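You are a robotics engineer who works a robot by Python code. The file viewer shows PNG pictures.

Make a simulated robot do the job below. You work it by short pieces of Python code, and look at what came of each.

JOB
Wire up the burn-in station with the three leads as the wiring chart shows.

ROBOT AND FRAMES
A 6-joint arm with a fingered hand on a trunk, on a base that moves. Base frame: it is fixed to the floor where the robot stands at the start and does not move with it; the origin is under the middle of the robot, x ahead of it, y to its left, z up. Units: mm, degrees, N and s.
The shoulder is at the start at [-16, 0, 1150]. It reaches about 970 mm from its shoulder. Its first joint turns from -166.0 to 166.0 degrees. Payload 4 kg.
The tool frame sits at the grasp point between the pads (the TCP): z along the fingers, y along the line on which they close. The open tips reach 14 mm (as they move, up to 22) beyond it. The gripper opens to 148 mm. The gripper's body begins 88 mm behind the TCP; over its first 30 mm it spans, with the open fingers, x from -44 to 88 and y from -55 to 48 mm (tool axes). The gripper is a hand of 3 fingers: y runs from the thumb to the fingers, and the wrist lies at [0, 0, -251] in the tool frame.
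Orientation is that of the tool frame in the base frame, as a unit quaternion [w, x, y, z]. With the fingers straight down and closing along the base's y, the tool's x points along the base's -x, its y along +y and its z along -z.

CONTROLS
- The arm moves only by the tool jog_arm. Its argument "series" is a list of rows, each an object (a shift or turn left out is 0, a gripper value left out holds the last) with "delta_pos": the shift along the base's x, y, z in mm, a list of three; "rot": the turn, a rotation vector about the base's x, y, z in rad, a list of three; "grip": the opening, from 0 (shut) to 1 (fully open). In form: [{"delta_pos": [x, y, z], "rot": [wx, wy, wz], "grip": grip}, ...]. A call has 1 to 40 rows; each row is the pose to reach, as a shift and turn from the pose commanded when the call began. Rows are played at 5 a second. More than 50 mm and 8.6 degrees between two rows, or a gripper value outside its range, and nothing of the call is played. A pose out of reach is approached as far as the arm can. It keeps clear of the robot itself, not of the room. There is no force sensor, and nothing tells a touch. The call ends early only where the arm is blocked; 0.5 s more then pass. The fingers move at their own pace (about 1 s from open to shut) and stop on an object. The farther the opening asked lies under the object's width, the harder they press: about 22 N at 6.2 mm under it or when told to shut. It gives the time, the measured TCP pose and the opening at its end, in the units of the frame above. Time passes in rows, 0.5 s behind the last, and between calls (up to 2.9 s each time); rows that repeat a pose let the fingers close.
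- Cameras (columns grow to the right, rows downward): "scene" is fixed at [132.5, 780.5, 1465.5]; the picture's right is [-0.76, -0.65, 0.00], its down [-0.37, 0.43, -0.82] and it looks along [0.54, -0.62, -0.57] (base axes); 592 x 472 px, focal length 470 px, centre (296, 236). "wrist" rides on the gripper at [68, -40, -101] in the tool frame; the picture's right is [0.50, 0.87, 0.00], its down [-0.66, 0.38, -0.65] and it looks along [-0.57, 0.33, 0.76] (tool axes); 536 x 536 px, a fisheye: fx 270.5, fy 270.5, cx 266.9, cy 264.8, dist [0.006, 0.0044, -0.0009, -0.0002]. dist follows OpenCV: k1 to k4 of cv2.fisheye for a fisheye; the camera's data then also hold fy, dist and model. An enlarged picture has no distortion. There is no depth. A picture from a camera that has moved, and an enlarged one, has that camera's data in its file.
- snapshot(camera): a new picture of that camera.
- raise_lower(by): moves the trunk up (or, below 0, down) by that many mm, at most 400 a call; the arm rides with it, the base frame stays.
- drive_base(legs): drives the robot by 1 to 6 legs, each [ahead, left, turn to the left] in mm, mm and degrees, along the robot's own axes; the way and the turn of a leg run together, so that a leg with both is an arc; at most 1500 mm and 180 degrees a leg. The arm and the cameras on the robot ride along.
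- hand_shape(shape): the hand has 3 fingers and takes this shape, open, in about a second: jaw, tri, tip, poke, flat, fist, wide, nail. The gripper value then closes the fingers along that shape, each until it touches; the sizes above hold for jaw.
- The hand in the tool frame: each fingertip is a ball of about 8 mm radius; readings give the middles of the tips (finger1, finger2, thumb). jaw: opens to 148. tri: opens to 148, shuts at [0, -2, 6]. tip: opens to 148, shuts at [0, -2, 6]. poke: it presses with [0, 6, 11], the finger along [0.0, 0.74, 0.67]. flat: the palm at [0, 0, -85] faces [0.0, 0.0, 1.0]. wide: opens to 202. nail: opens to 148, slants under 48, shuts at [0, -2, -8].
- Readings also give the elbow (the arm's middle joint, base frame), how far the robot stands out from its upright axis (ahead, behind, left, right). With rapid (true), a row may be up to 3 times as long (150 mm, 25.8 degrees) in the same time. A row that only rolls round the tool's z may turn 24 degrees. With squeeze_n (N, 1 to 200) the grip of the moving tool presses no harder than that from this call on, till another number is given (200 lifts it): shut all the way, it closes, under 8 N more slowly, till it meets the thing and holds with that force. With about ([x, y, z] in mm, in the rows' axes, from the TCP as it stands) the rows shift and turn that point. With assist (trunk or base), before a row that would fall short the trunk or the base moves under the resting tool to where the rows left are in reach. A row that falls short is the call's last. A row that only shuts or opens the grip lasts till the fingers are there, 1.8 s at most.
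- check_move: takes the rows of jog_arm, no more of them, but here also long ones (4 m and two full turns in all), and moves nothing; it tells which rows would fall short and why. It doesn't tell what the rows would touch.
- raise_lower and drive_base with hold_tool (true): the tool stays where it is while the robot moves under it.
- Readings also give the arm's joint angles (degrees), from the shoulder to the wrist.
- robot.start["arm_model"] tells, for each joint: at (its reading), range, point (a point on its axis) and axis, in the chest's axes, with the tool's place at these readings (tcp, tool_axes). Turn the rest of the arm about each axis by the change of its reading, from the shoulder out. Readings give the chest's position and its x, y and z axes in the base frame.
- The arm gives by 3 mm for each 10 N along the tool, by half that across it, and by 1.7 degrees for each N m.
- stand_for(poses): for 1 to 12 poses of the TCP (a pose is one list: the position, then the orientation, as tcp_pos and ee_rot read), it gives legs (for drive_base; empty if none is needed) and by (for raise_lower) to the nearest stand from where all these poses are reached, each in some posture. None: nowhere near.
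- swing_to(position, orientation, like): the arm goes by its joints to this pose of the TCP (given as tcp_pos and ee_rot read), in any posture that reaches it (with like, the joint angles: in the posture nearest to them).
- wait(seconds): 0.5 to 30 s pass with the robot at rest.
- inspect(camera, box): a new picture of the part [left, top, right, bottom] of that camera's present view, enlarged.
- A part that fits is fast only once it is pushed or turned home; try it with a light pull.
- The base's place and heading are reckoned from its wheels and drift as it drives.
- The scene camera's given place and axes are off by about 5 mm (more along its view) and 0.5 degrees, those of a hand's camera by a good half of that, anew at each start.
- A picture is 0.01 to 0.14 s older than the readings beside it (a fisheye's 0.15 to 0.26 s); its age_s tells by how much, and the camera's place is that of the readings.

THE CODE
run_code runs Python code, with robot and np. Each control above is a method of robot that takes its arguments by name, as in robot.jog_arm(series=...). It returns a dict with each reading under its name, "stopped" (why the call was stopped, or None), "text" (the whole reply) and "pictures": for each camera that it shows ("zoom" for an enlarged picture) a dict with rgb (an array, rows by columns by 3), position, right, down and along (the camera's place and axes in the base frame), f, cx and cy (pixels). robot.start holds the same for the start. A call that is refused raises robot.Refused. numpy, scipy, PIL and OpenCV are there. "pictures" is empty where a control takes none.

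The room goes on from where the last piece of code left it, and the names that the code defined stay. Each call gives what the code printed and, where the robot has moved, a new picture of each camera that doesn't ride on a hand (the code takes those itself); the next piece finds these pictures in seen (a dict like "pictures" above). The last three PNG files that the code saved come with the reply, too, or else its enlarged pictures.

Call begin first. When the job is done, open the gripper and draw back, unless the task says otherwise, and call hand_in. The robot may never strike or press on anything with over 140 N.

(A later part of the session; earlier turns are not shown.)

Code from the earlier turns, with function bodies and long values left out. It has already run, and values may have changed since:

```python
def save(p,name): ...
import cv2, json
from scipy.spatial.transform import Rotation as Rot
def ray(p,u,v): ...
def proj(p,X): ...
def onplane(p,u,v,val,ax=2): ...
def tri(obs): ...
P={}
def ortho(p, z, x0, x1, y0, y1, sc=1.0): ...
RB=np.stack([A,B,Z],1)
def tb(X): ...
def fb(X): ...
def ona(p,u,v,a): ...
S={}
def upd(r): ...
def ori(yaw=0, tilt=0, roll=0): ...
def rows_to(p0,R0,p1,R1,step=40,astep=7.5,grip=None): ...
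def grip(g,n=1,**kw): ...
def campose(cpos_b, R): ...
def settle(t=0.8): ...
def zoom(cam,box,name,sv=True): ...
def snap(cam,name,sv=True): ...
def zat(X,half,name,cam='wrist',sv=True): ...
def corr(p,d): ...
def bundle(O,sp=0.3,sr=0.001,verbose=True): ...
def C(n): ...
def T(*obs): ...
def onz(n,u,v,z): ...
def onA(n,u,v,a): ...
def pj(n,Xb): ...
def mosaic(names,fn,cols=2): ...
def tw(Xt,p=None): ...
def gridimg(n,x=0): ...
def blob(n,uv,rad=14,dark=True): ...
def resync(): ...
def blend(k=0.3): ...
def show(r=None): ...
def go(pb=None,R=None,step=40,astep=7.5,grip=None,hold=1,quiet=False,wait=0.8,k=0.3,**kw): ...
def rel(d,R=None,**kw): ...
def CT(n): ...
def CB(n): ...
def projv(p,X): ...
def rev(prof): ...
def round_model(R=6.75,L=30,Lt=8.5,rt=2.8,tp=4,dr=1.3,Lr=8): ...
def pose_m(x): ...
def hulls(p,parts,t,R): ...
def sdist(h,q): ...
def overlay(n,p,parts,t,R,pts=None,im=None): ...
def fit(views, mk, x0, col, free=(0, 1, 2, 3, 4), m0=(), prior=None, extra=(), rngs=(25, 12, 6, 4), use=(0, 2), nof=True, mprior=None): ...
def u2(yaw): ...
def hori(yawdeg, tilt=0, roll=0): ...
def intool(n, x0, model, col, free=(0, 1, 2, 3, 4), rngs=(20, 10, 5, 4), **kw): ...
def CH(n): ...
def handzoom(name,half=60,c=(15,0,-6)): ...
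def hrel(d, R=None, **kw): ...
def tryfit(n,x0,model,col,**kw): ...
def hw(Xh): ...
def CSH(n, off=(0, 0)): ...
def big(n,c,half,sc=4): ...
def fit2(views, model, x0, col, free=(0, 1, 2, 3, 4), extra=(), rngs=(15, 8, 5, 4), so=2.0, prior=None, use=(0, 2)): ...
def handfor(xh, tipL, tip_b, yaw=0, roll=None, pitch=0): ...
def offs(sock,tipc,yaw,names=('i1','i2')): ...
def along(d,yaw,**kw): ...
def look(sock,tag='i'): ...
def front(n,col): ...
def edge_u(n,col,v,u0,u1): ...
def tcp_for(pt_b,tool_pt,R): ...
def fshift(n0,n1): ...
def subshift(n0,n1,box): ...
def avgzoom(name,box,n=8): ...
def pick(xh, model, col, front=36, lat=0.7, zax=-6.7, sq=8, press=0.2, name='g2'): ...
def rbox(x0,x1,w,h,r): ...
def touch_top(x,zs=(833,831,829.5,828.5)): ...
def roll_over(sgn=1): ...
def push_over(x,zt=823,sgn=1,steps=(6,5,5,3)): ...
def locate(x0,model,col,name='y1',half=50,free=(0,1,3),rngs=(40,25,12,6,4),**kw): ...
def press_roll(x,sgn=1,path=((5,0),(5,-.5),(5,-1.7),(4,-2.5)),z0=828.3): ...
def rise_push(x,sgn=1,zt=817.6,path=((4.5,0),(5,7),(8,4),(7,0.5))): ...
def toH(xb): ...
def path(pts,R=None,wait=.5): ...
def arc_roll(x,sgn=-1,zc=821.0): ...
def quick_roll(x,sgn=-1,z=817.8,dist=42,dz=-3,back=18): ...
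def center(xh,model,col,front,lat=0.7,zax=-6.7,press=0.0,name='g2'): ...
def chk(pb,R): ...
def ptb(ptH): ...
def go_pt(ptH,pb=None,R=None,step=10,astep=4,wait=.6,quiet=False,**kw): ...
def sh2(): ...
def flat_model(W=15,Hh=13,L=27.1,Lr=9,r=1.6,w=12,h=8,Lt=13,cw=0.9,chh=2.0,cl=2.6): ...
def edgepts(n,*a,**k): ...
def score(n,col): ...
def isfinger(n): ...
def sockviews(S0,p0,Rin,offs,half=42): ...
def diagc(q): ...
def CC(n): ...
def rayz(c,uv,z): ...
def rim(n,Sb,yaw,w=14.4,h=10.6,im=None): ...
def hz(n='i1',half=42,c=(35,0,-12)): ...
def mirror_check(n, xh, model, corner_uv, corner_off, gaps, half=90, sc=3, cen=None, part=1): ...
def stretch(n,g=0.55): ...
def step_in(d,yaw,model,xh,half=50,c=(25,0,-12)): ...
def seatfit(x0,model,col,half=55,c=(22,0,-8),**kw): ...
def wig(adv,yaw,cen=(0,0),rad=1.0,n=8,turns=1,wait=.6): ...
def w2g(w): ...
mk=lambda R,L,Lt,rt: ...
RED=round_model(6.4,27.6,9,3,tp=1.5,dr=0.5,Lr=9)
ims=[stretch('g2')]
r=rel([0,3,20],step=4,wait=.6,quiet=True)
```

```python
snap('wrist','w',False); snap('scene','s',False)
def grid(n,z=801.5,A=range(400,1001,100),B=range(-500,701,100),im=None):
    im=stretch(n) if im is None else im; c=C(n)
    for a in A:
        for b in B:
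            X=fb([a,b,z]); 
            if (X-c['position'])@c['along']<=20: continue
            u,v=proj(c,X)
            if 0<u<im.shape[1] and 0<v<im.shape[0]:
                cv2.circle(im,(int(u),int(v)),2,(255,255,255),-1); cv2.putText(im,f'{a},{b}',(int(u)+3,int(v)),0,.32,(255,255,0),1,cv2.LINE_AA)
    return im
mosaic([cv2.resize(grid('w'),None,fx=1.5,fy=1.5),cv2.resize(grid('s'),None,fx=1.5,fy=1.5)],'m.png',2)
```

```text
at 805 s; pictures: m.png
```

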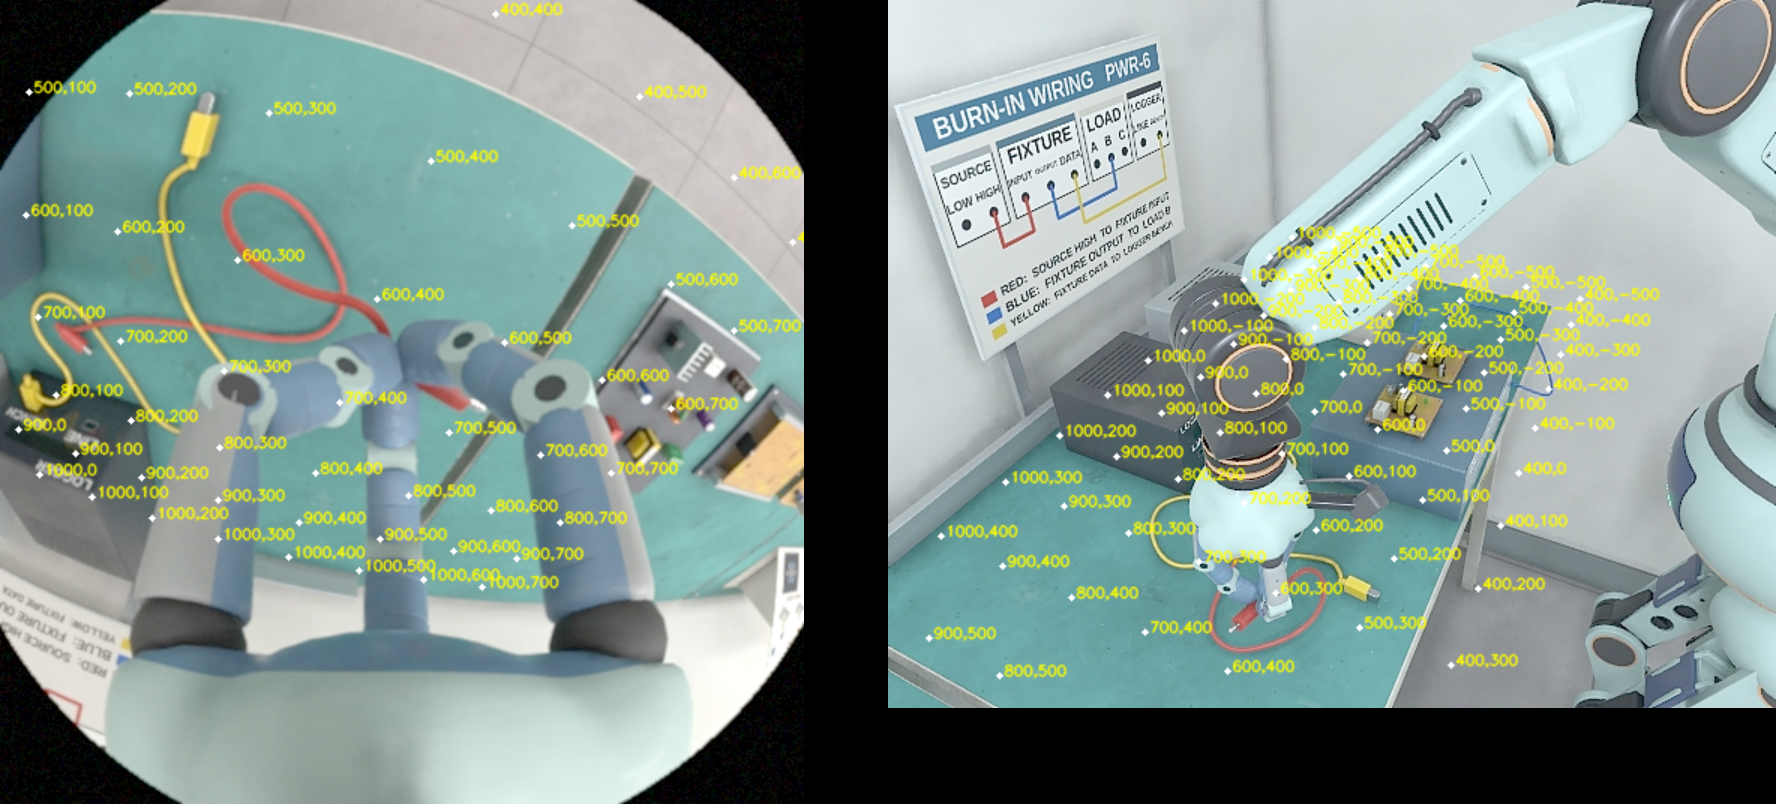

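```python
go([470,440,960],hori(110),step=20,quiet=True,wait=0)
go([480,490,900],hori(110),step=15)
snap('wrist','w',False)
mosaic([cv2.resize(grid('w'),None,fx=1.5,fy=1.5)],'m.png',1)
```

```text
t 811.4 tcp [479.4  488.07 899.7 ] err [-0.6  -1.93 -0.3 ] rot err [-0.01  0.23 -0.11] y [-0.34  0.94  0.  ] z [-0. -0. -1.] w 7.5 stop None J [-56.3, 55.1, 0.0, 65.9, -5.9, 55.9, -50.2]
at 811 s; pictures: scene, m.png
```

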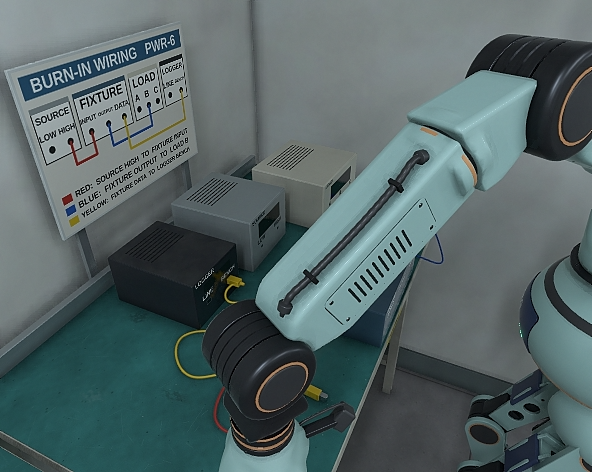

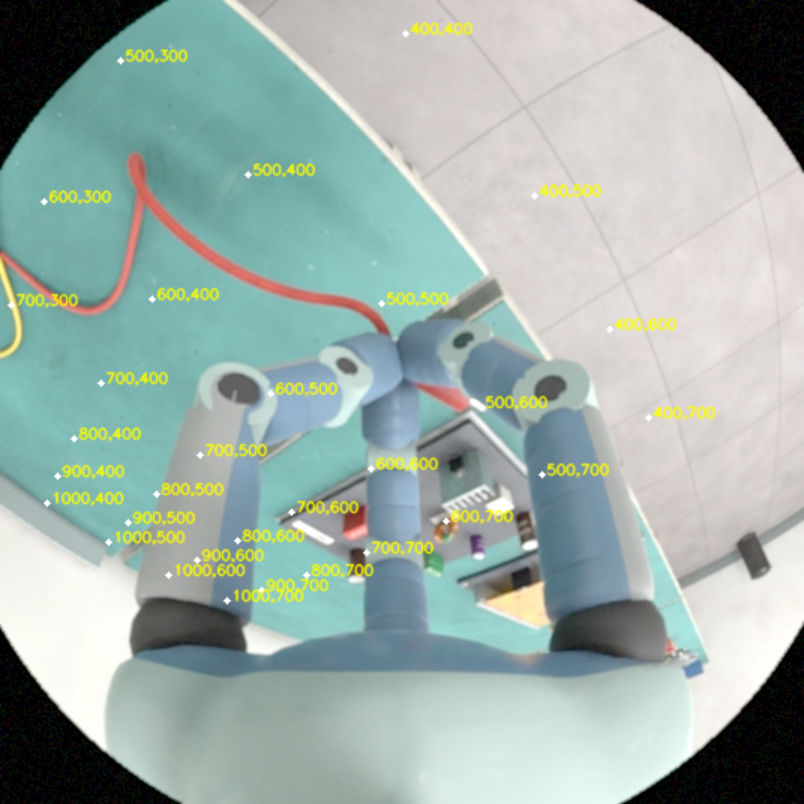

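```python
go([484,470,850],hori(100),step=10,quiet=True,wait=0)
go([486,460,822],hori(100),step=6,wait=.6)
hz('i1',55,(22,0,-12)); x,m,ims=tryfit('i1',[36,0,-14,0,0.3,0],RED,'red')
snap('wrist','w',False)
mosaic(ims+[stretch('w')],'m.png',2)
```

```text
t 817.2 tcp [486.79 458.69 821.7 ] err [ 0.79 -1.31 -0.3 ] rot err [-0.01 -0.11  0.02] y [-0.17  0.98 -0.  ] z [ 0. -0. -1.] w 7.5 stop None J [-53.8, 59.3, 0.0, 71.6, -6.9, 45.6, -41.3]
fit pos [ 65.91 -39.5  -68.67] ypr [ 0.37 -6.29  0.  ] m [] n [31] mad 0.05 sd [0.93 1.17 1.72 5.17 7.75]
at 819 s; pictures: scene, m.png
```

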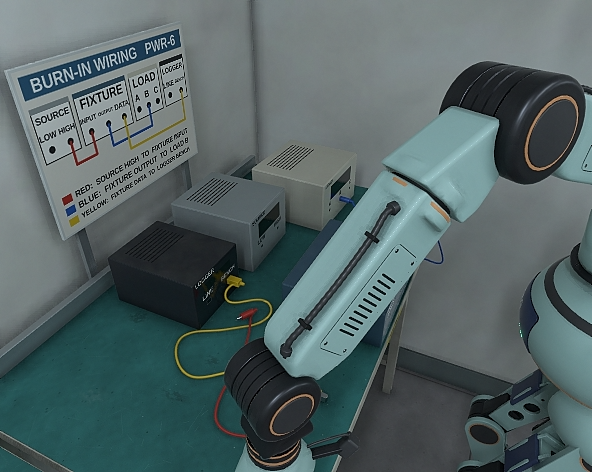

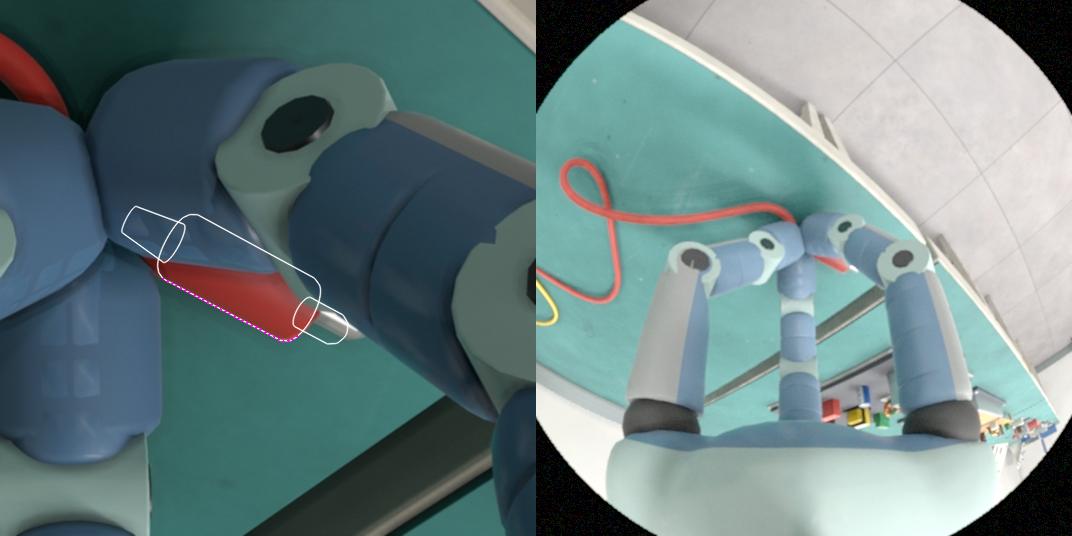

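```python
go([500,470,900],hori(100),step=15,quiet=True,wait=0)
go([540,490,1040],hori(110),step=15,wait=1.0)
snap('wrist','w',False)
mosaic([cv2.resize(grid('w'),None,fx=1.5,fy=1.5)],'m.png',1)
```

```text
t 825.9 tcp [ 538.52  489.63 1040.1 ] err [-1.48 -0.37  0.1 ] rot err [ 0.12 -0.11 -0.36] y [-0.34  0.94  0.  ] z [ 0.  0. -1.] w 7.4 stop None J [-53.1, 53.1, 0.0, 45.1, -4.8, 78.1, -55.5]
at 826 s; pictures: scene, m.png
```

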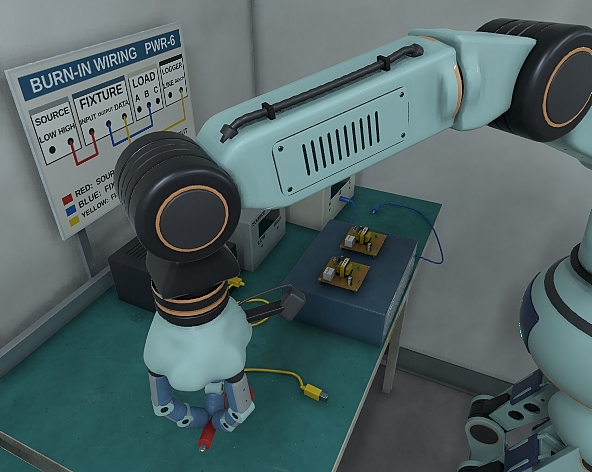

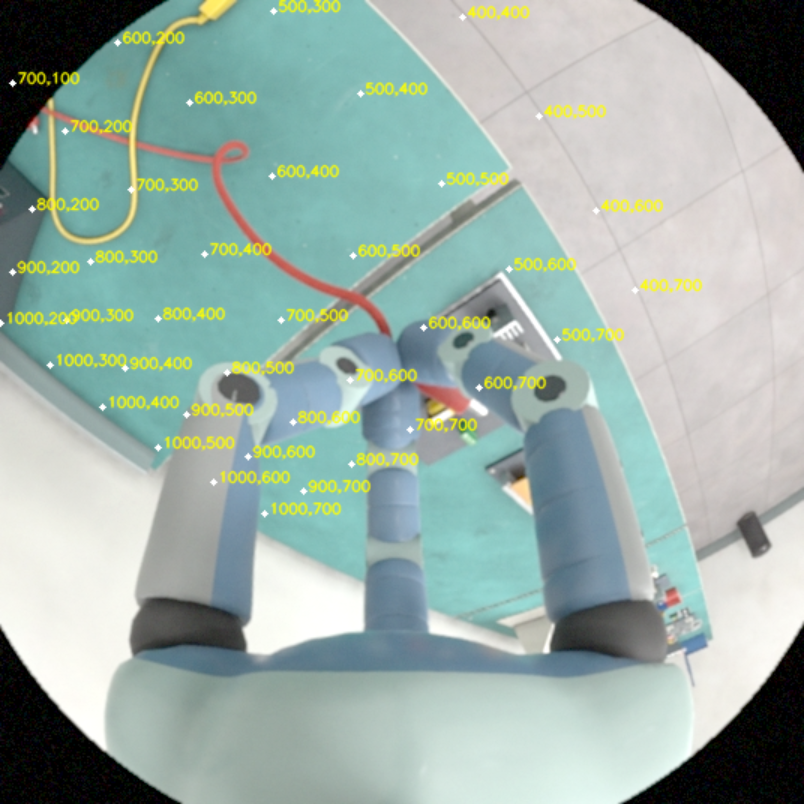

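```python
go([540,490,1040],hori(10),quiet=True,wait=0)
go([540,490,1040],hori(-85),wait=1.0)
snap('wrist','w',False)
mosaic([cv2.resize(grid('w'),None,fx=1.5,fy=1.5)],'m.png',1)
```

```text
t 835.4 tcp [ 540.47  490.63 1040.9 ] err [0.47 0.63 0.9 ] rot err [0.01 0.11 0.09] y [ 0.09 -1.   -0.  ] z [-0.  0. -1.] w 7.4 stop None J [-53.1, 53.8, 0.0, 43.6, -4.7, 79.1, 139.0]
at 835 s; pictures: scene, m.png
```

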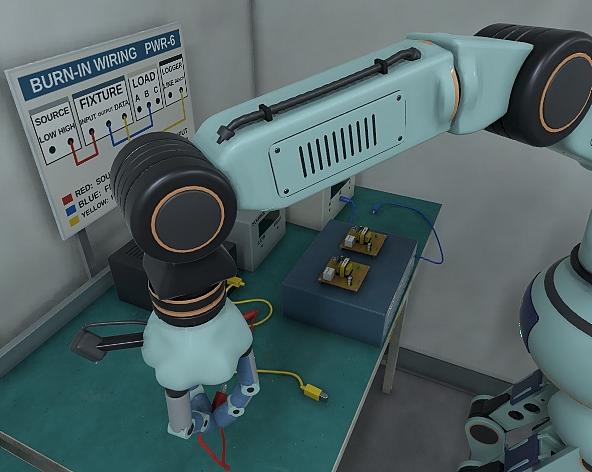

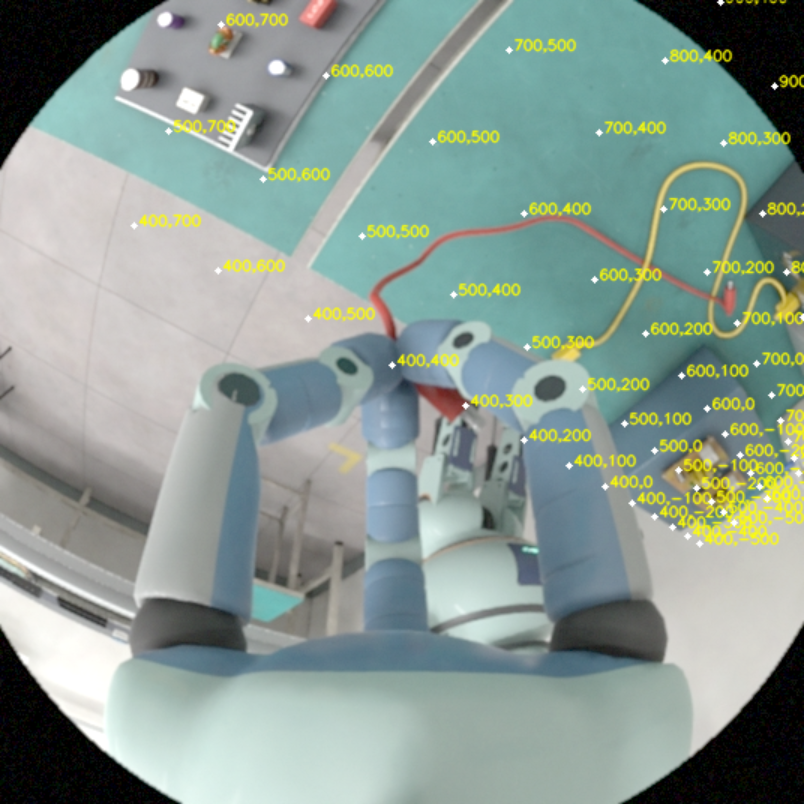

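```python
go([530,490,960],hori(-85),step=15,quiet=True,wait=0)
go([495,460,890],hori(-85),step=12,quiet=True,wait=0)
go([490,420,830],hori(-85),step=10,quiet=True,wait=0)
go([490,415,819],hori(-85),step=4,wait=.6)
snap('wrist','w',False); a=stretch('w')
grip(0.17,2); settle(.5)
hz('i1',55,(18,0,-12)); 
mosaic([a,stretch('i1')],'m.png',2)
```

```text
t 845.1 tcp [490.31 415.45 819.1 ] err [0.31 0.45 0.1 ] rot err [0.01 0.11 0.2 ] y [ 0.09 -1.   -0.  ] z [-0.  0. -1.] w 0.1 stop None J [-50.8, 55.4, 0.0, 80.9, -7.0, 40.3, 141.2]
at 847 s; pictures: scene, m.png
```

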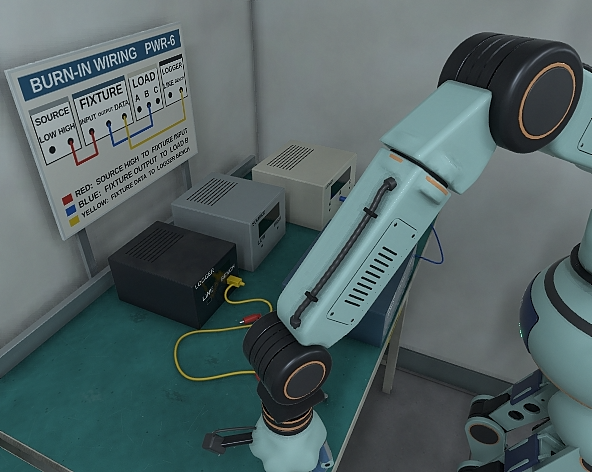

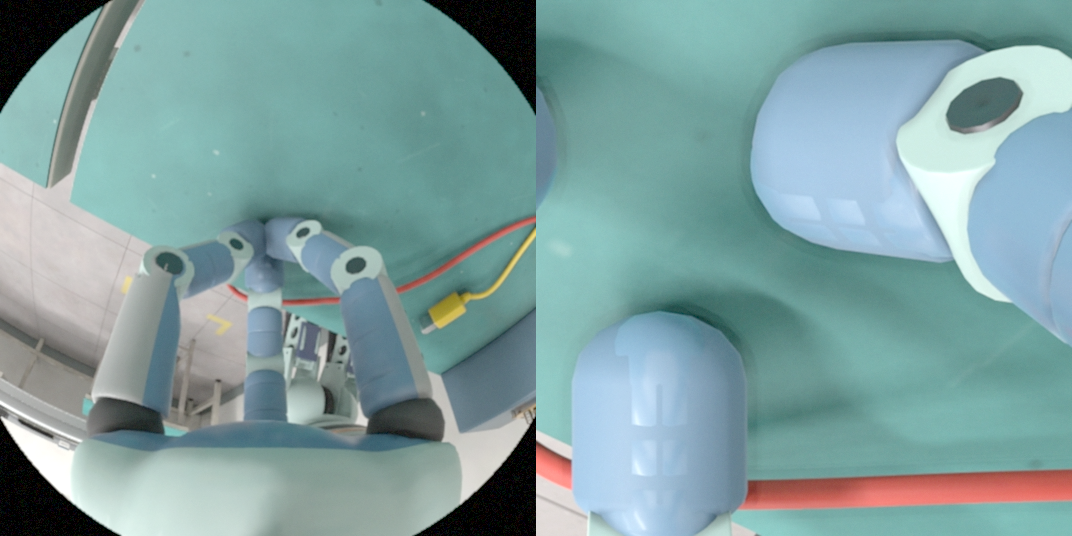

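```python
go([490,415,900],hori(-85),step=20,quiet=True,wait=0)
go([440,380,960],hori(0),step=20,wait=.8)
snap('wrist','w',False)
mosaic([cv2.resize(grid('w'),None,fx=1.5,fy=1.5)],'m.png',1)
```

```text
t 852.2 tcp [440.  381.5 958.1] err [-0.   1.5 -1.9] rot err [-0.02 -0.16 -0.06] y [ 1. -0.  0.] z [ 0. -0. -1.] w 25.6 stop None J [-54.0, 34.2, 0.0, 96.5, -6.9, 46.1, 58.9]
at 852 s; pictures: scene, m.png
```

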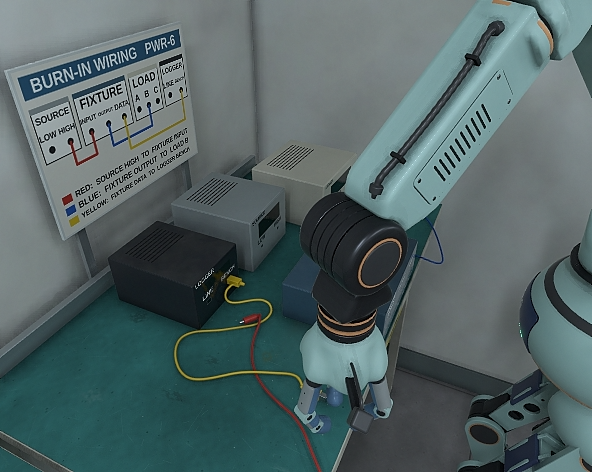

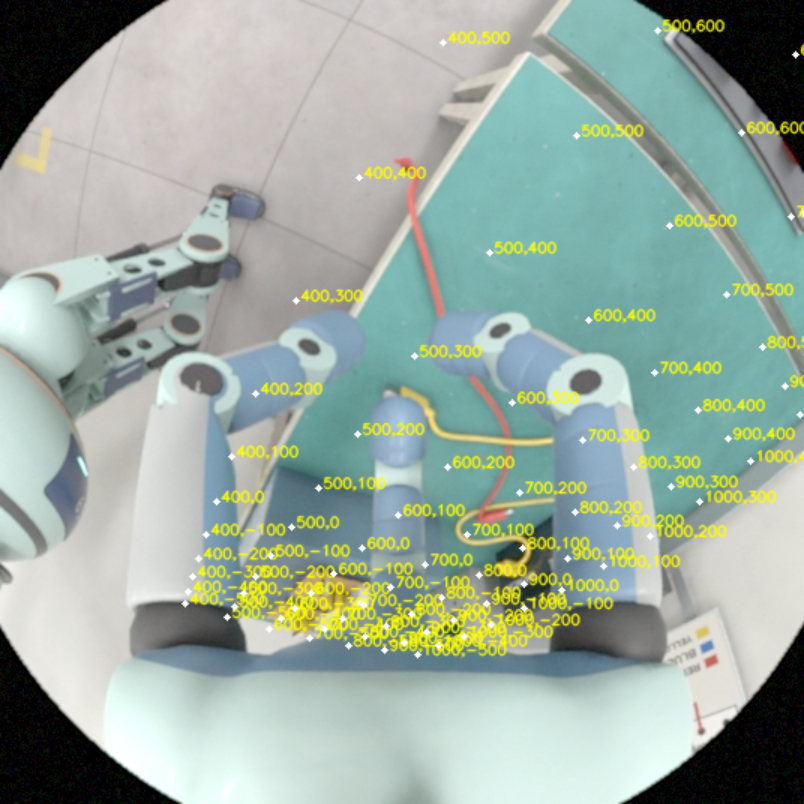

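```python
zoom('wrist',[220,70,330,180],'d1',False)
go([330,360,930],hori(0),step=30,wait=.8)
snap('wrist','w',False)
zat([435,420,750],70,'d2',sv=False)
mosaic([stretch('d1'),stretch('d2'),stretch('w')],'m.png',3)
```

```text
t 854.3 tcp [330.96 362.21 929.9 ] err [ 0.96  2.21 -0.1 ] rot err [-0.02 -0.16 -0.06] y [ 1. -0.  0.] z [ 0. -0. -1.] w 25.6 stop None J [-63.5, 29.9, 0.0, 113.3, -9.6, 34.6, 71.6]
at 854 s; pictures: scene, m.png
```

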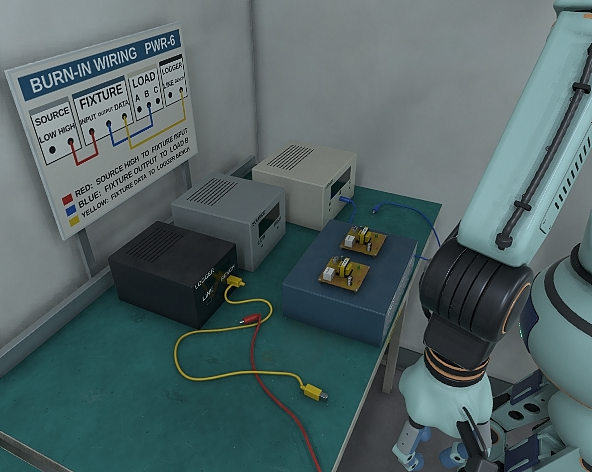

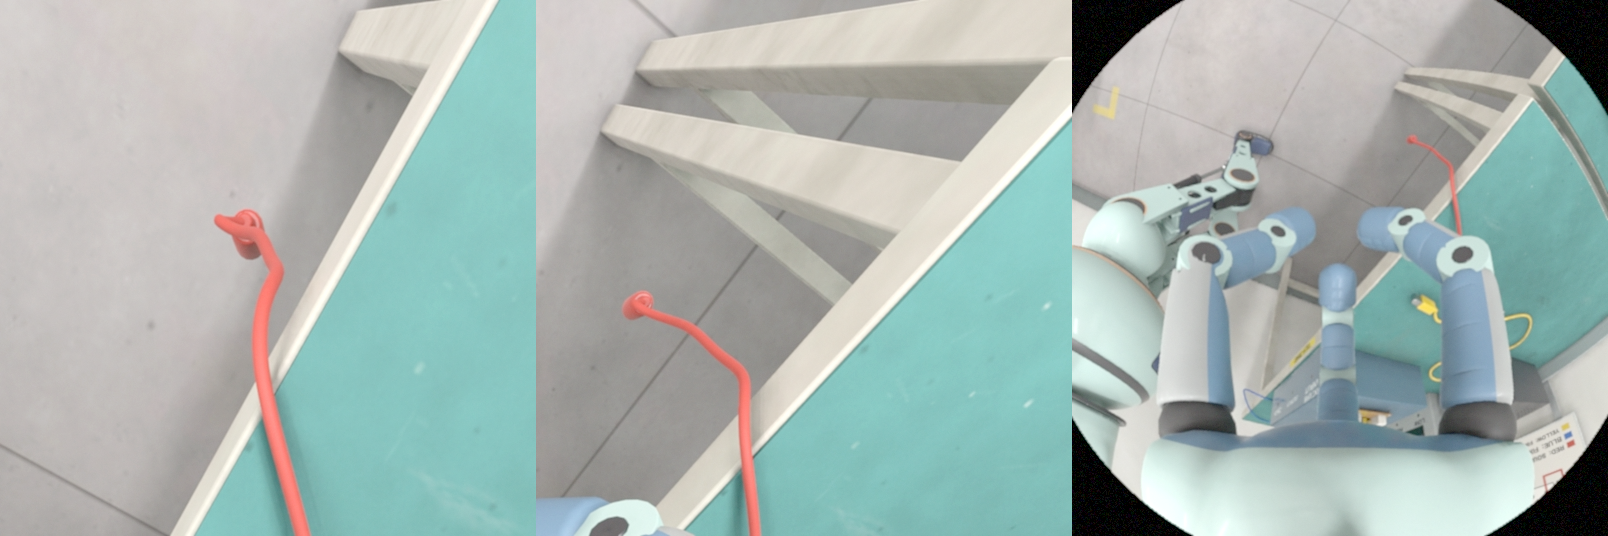

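```python
print('plug',T(('d1',248,222),('d2',106,302)))
print('kink',T(('d1',277,270),('d2',208,375)))
print('bend',T(('d1',222,220),('d2',155,328)))
print('edge',onz('d1',268,400,803.5),onz('d2',212,455,803.5))
print('tab edge',onz('d1',200,536,801.5),onz('d1',497,0,801.5))
zat([680,190,805],50,'s1','scene',False)
mosaic([P['s1']['rgb']],'m.png',1)
```

```text
plug (array([433.34, 407.09, 640.05]), [0.41, 0.41])
kink (array([434.14, 415.8 , 776.2 ]), [0.43, 0.43])
bend (array([417.86, 415.75, 747.19]), [0.4, 0.4])
edge [443.91 393.75 803.5 ] [442.  397.2 803.5]
tab edge [446.41 352.66 801.5 ] [444.87 482.84 801.5 ]
at 854 s; pictures: m.png
```

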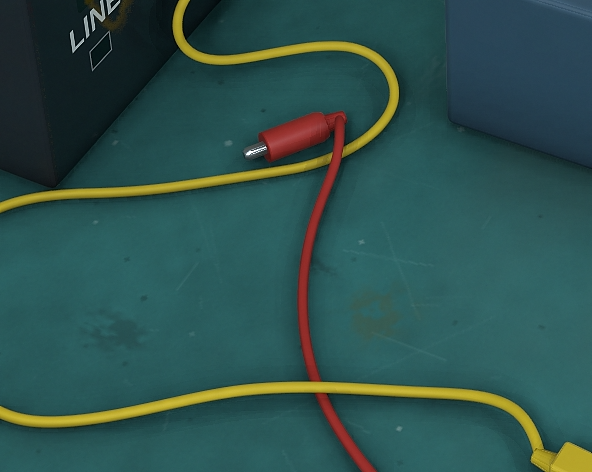

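```python
go([480,330,960],hori(0),step=30,wait=.5,quiet=True)
r=upd(robot.hand_shape(shape='nail')); ims=[]
for w in [48,28,14,0]:
    r=grip(w/148,2,squeeze_n=8); r=settle(.5); print(w,r['width'],r['fingertips'])
    handzoom('n',75,c=(0,0,0)); zat(tb(S['p'])+[0,0,10],45,'s1','scene',False)
    ims+= [cv2.resize(P['n']['rgb'],(472,472)),P['s1']['rgb'][:,60:532].copy()]
mosaic(ims[0::2]+ims[1::2],'m.png',4)
```

```text
48 48.7 [[28.3, 16.1, -7.1], [-28.3, 16.6, -7.7], [-0.2, -32.2, -7.2]]
28 27.4 [[19.4, 11.1, -8.1], [-18.5, 10.8, -7.6], [-0.2, -22.3, -7.8]]
14 15.1 [[13.1, 7.2, -8.6], [-13.2, 7.0, -9.0], [0.2, -15.0, -9.2]]
0 0.1 [[6.0, 3.0, -7.3], [-6.1, 3.7, -7.4], [0.4, -7.2, -8.1]]
at 866 s; pictures: scene, m.png
```

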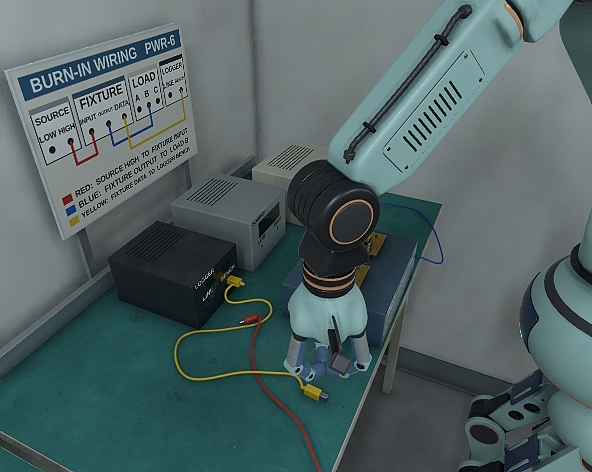

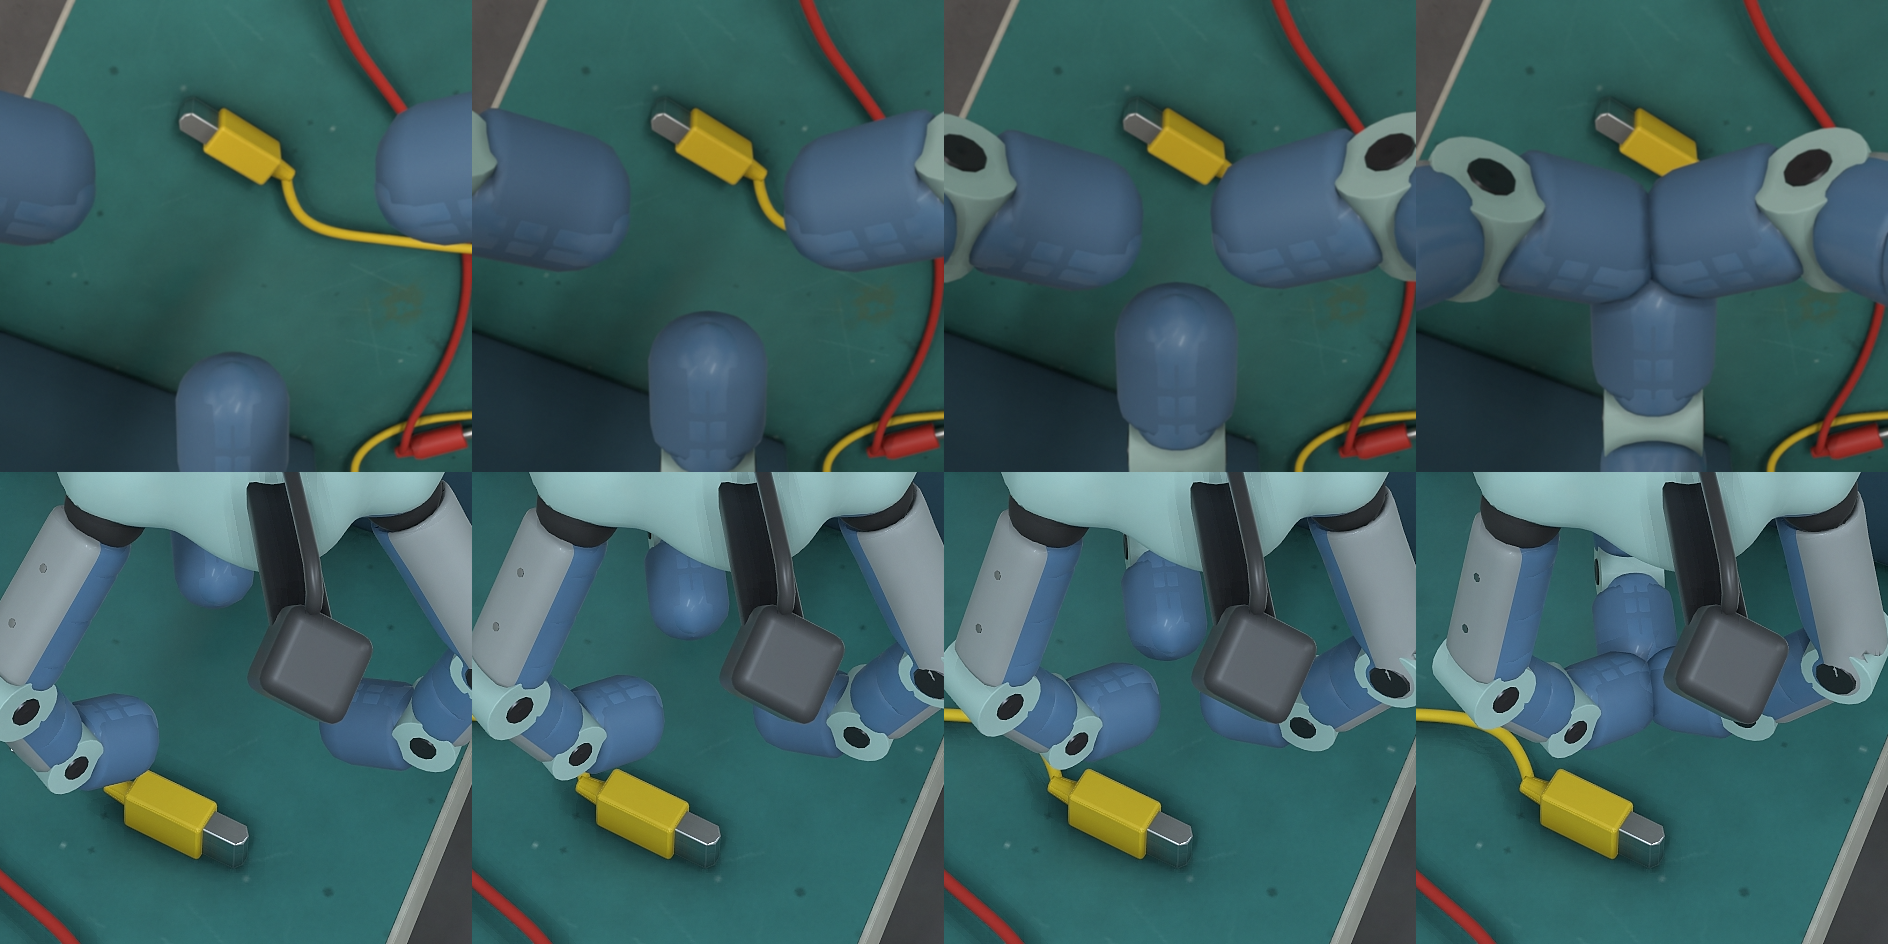

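```python
r=upd(robot.hand_shape(shape='tip')); grip(0.3,2)
PA=np.array([433.3,407,617.])
def seqchk(poses):
    rows=[{'delta_pos':(fb(p)-S['cp']).tolist(),'rot':Rot.from_matrix(R@S['cR'].T).as_rotvec().tolist()} for p,R in poses]
    return robot.check_move(series=rows)['text']
for az,sg in [(30,1),(30,-1)]:
    h=az+90*sg; R=hori(h,0,-75*sg); z=RB.T@R[:,2]; print(z)
    print(seqchk([([330,350,920],hori(h/2)),([330,350,920],hori(h)),([340,350,780],hori(h,0,-40*sg)),(PA-80*z,R),(PA,R)]))
```

```text
[ 0.84  0.48 -0.26]
every row is in reach
fingertips at the last pose, as now bent (base frame): [[294.0, 518.0, 592.0], [302.0, 528.0, 638.0], [329.0, 493.0, 616.0]]
[ 0.84  0.48 -0.26]
would fall short: row 3, 4, 5 (row 3: joint 6 at its end (1 is at the shoulder); short by 97.0 mm and 29.0 degrees; another posture of the arm reaches the last pose; with assist the robot looks for a place from which the rows are in reach)
fingertips at the last pose, as now bent (base frame): [[321.0, 509.0, 639.0], [314.0, 500.0, 593.0], [286.0, 535.0, 616.0]]
at 870 s; pictures: scene
```

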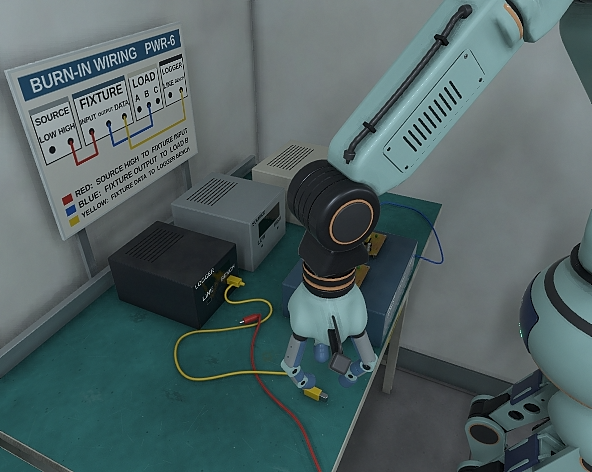

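```python
Rr=hori(120,0,-75); zr=RB.T@Rr[:,2]
go([330,350,930],hori(60),quiet=True,wait=0)
go([330,350,900],hori(120),quiet=True,wait=0)
go([330,350,780],hori(120,0,-40),step=20,astep=5,wait=0)
go(PA-100*zr,Rr,step=20,astep=5,wait=1)
snap('wrist','w',False); zat(PA,50,'d3',sv=False)
mosaic([stretch('w'),stretch('d3')],'m.png',2)
```

```text
t 876.2 tcp [329.61 349.9  780.6 ] err [-0.39 -0.1   0.6 ] rot err [-0.08 -0.18  0.08] y [-0.5   0.87 -0.  ] z [ 0.56  0.32 -0.76] w 44.8 stop None J [-74.7, 56.1, 0.0, 130.7, -136.5, 50.1, 92.4]
t 879.1 tcp [349.76 357.75 643.2 ] err [ 0.11 -0.95  0.32] rot err [-0.1   0.16 -0.04] y [-0.5   0.87 -0.  ] z [ 0.84  0.48 -0.26] w 44.8 stop None J [-77.4, 99.0, 0.0, 99.1, -132.5, 92.2, 100.5]
at 879 s; pictures: scene, m.png
```

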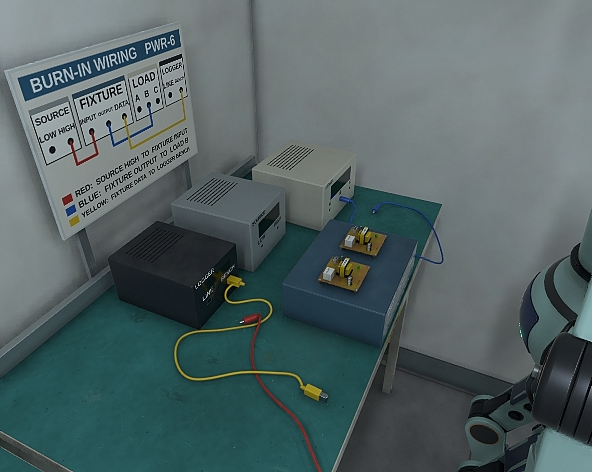

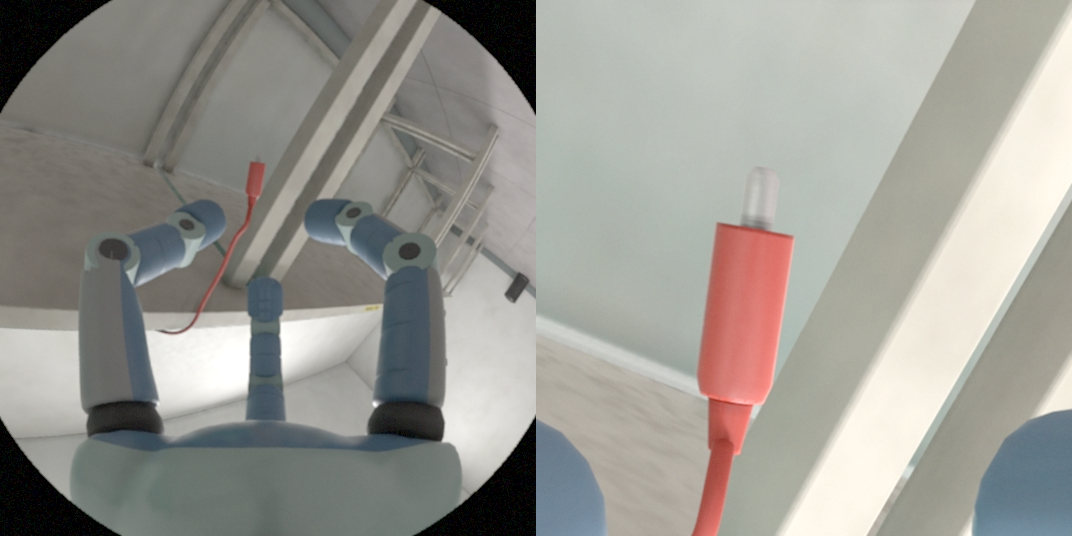

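```python
settle(1.0); zat(PA,50,'d4',sv=False)
go(PA-70*zr+np.array([-20,35,0]),Rr,step=15,wait=1,quiet=True); zat(PA,55,'d5',sv=False)
mosaic([stretch('d4'),stretch('d5')],'m.png',2)
```

```text
at 882 s; pictures: scene, m.png
```

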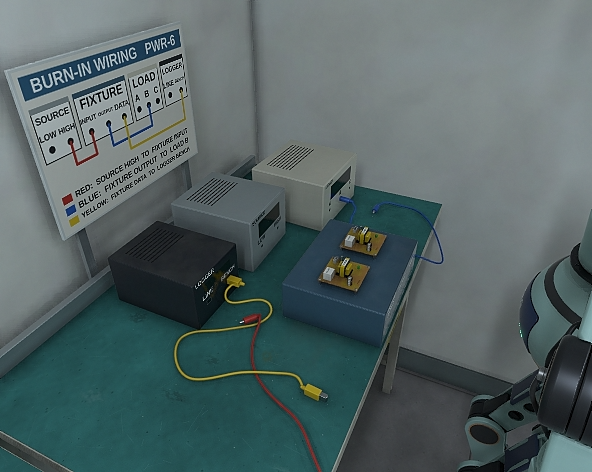

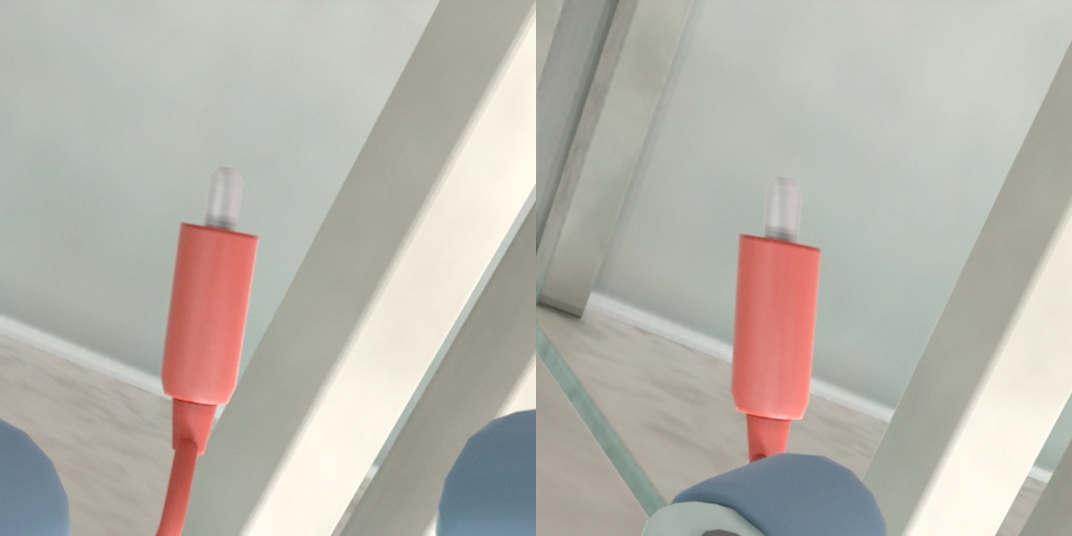

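```python
tipA,e1=T(('d4',227,167),('d5',247,177)); frA,e2=T(('d4',219,231),('d5',244,242)); reA,e3=T(('d4',198,399),('d5',235,414))
print(tipA,e1,frA,e2,reA,e3); d=frA-reA; print(d,np.linalg.norm(d))
print(T(('d4',188,453),('d1',248,222),('d2',106,302)))
```

```text
[444.69 396.35 600.63] [0.11, 0.11] [442.35 398.78 609.61] [0.03, 0.03] [435.28 405.23 634.92] [0.13, 0.13]
[  7.07  -6.45 -25.31] 27.05548589045187
(array([432.76, 407.18, 643.38]), [0.49, 0.7, 0.61])
at 882 s; pictures: none, as the robot has not moved
```

```python
dA=d/np.linalg.norm(d); cA=(frA+reA)/2
u=np.array([np.cos(np.radians(42)),np.sin(np.radians(42)),-0.03]); zA=u-(u@dA)*dA; zA/=np.linalg.norm(zA); yA=np.cross(zA,dA)
RAb=np.c_[dA,yA,zA]; RA=RB@RAb; print(RAb, np.degrees(np.linalg.norm(Rot.from_matrix(RA@S['cR'].T).as_rotvec())))
tA=cA-RAb@[0,-4.5,5]
print(seqchk([(tA-70*zA,RA),(tA,RA)]))
```

```text
[[ 0.26 -0.63  0.73]
 [-0.24  0.69  0.69]
 [-0.94 -0.35  0.03]] 30.676458808573074
would fall short: row 2 (row 2: joint 4 at its end (1 is at the shoulder); short by 13.0 mm and 1.0 degrees; another posture of the arm reaches the last pose; with assist the robot looks for a place from which the rows are in reach)
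fingertips at the last pose, as now bent (base frame): [[304.0, 514.0, 591.0], [288.0, 522.0, 640.0], [332.0, 496.0, 631.0]]
at 882 s; pictures: scene
```

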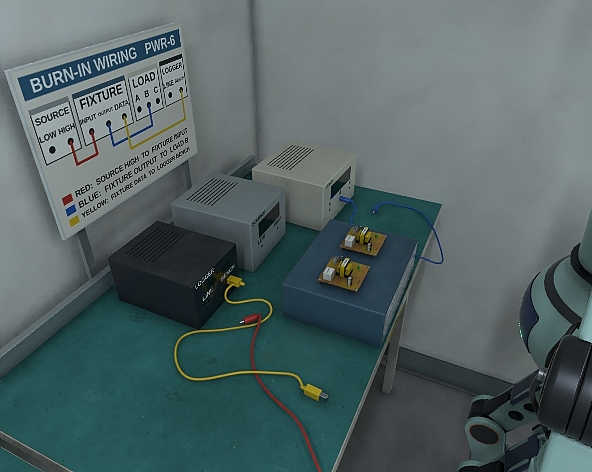

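```python
def poseA(az,tilt=0):
    u=np.array([np.cos(np.radians(az)),np.sin(np.radians(az)),0]); z=u-(u@dA)*dA; z/=np.linalg.norm(z); y=np.cross(z,dA)
    Rb=np.c_[dA,y,z]@Rot.from_euler('y',tilt,degrees=True).as_matrix()
    return cA-Rb@[0,-4.5,5],RB@Rb,Rb[:,2]
for az in [20,28,35]:
    for tl in [0,4]:
        t,R,z=poseA(az,tl); print(az,tl,z,seqchk([(t-70*z,R),(t,R)]).split('\n')[0][:120])
```

```text
20 0 [0.91 0.39 0.16] would fall short: row 1, 2 (row 1: joint 2 at its end (1 is at the shoulder); short by 6.0 mm and 4.0 degrees; the last 
20 4 [0.93 0.37 0.09] every row is in reach
28 0 [0.86 0.5  0.11] every row is in reach
28 4 [0.87 0.48 0.05] every row is in reach
35 0 [0.8  0.59 0.07] every row is in reach
35 4 [0.82 0.58 0.01] every row is in reach
at 882 s; pictures: scene
```

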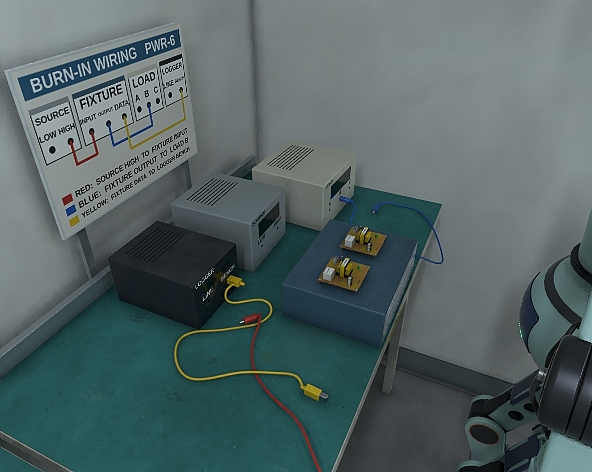

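```python
tA,RA,zA=poseA(32,1)
go(tA-70*zA,RA,step=15,astep=5,wait=0,quiet=True)
go(tA-30*zA,RA,step=10,wait=1)
handzoom('g1',60,c=(0,0,-35))
xh0=toH(np.r_[frA,np.arctan2(dA[1],dA[0]),-np.arcsin(dA[2]),0]); print(xh0)
xh0[5]=0
x,m,ims=tryfit('g1',xh0,RED,'red',free=(0,1,2,3),rngs=(30,15,6,4))
mosaic([stretch('g1')]+ims,'m.png',2)
```

```text
t 886.4 tcp [407.86 385.51 617.  ] err [ 0.39 -0.8  -1.17] rot err [-0.06 -0.11  0.19] y [-0.5   0.79 -0.34] z [0.83 0.55 0.07] w 44.8 stop None J [-65.5, 114.9, 0.0, 71.2, -147.7, 104.4, 69.8]
[ -4.4   13.13 -35.28   1.57   0.02  -1.83]
fit pos [ -4.38  12.54 -35.65] ypr [88.77  0.96  0.  ] m [] n [105] mad 0.32 sd [0.1  0.16 0.35 0.15]
at 886 s; pictures: scene, m.png
```

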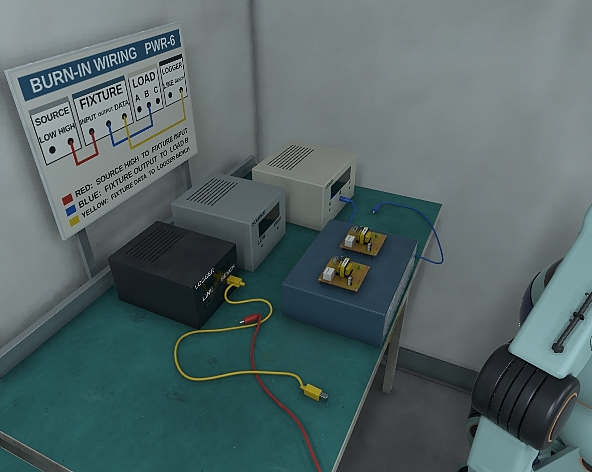

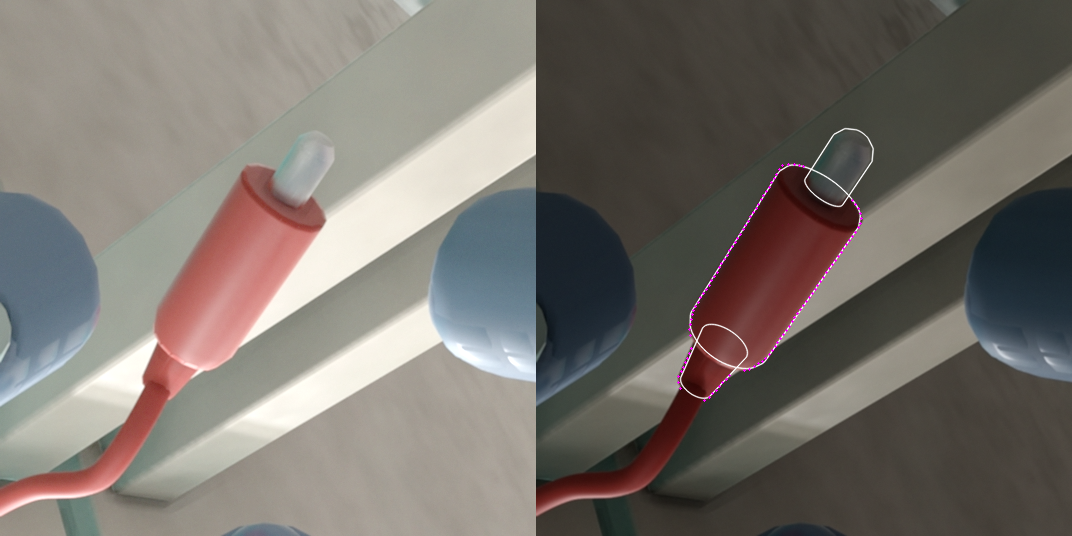

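```python
hrel([0,-1.1,-30.2],step=6,wait=.8)
handzoom('g1',60,c=(0,0,-6)); x,m,ims=tryfit('g1',[-4.4,13.6,-5.5,x[3],x[4],0],RED,'red',free=(0,1,2,3,4),rngs=(20,10,6,4))
mosaic([stretch('g1')]+ims,'m.png',2)
```

```text
t 888.8 tcp [431.75 402.8  620.8 ] err [-0.66 -0.21 -0.26] rot err [-0.04 -0.08  0.13] y [-0.5   0.79 -0.34] z [0.83 0.55 0.07] w 44.8 stop None J [-63.1, 114.0, 0.0, 68.3, -150.6, 101.2, 67.6]
fit pos [-4.58 14.03 -4.46] ypr [89.43 -0.95  0.  ] m [] n [112] mad 0.46 sd [0.13 0.16 0.38 0.34 0.86]
at 889 s; pictures: scene, m.png
```

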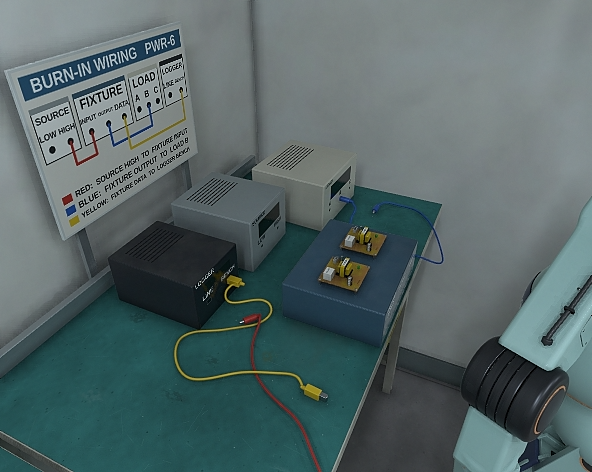

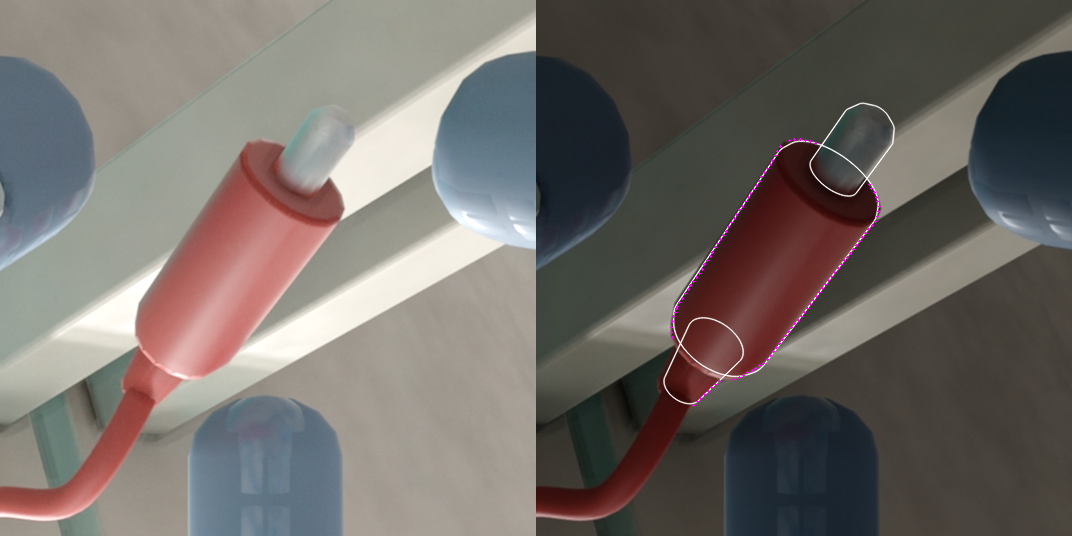

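```python
grip(28/148,1,squeeze_n=8); r=grip(12/148,2,squeeze_n=8); r=settle(.8); print(r['width'],r['fingertips'])
handzoom('g1',60,c=(0,0,-6)); x,m,ims=tryfit('g1',[-4.4,13.6,-5.,np.pi/2,0,0],RED,'red',free=(0,1,2,3,4),rngs=(20,10,6,4))
r=settle(2); print(r['width'],r['fingertips']); handzoom('g2',60,c=(0,0,-6))
mosaic([stretch('g1'),stretch('g2')]+ims,'m.png',3)
```

```text
12.5 [[12.3, 7.8, 6.4], [-11.5, 7.1, 5.1], [-0.4, -14.0, 5.8]]
fit pos [-5.26 14.05 10.25] ypr [ 89.42 -20.12   0.  ] m [] n [34] mad 1.36 sd [0.38 0.43 0.86 0.52 0.98]
12.5 [[12.3, 7.8, 6.4], [-11.5, 7.1, 5.1], [-0.4, -14.0, 5.8]]
at 894 s; pictures: scene, m.png
```

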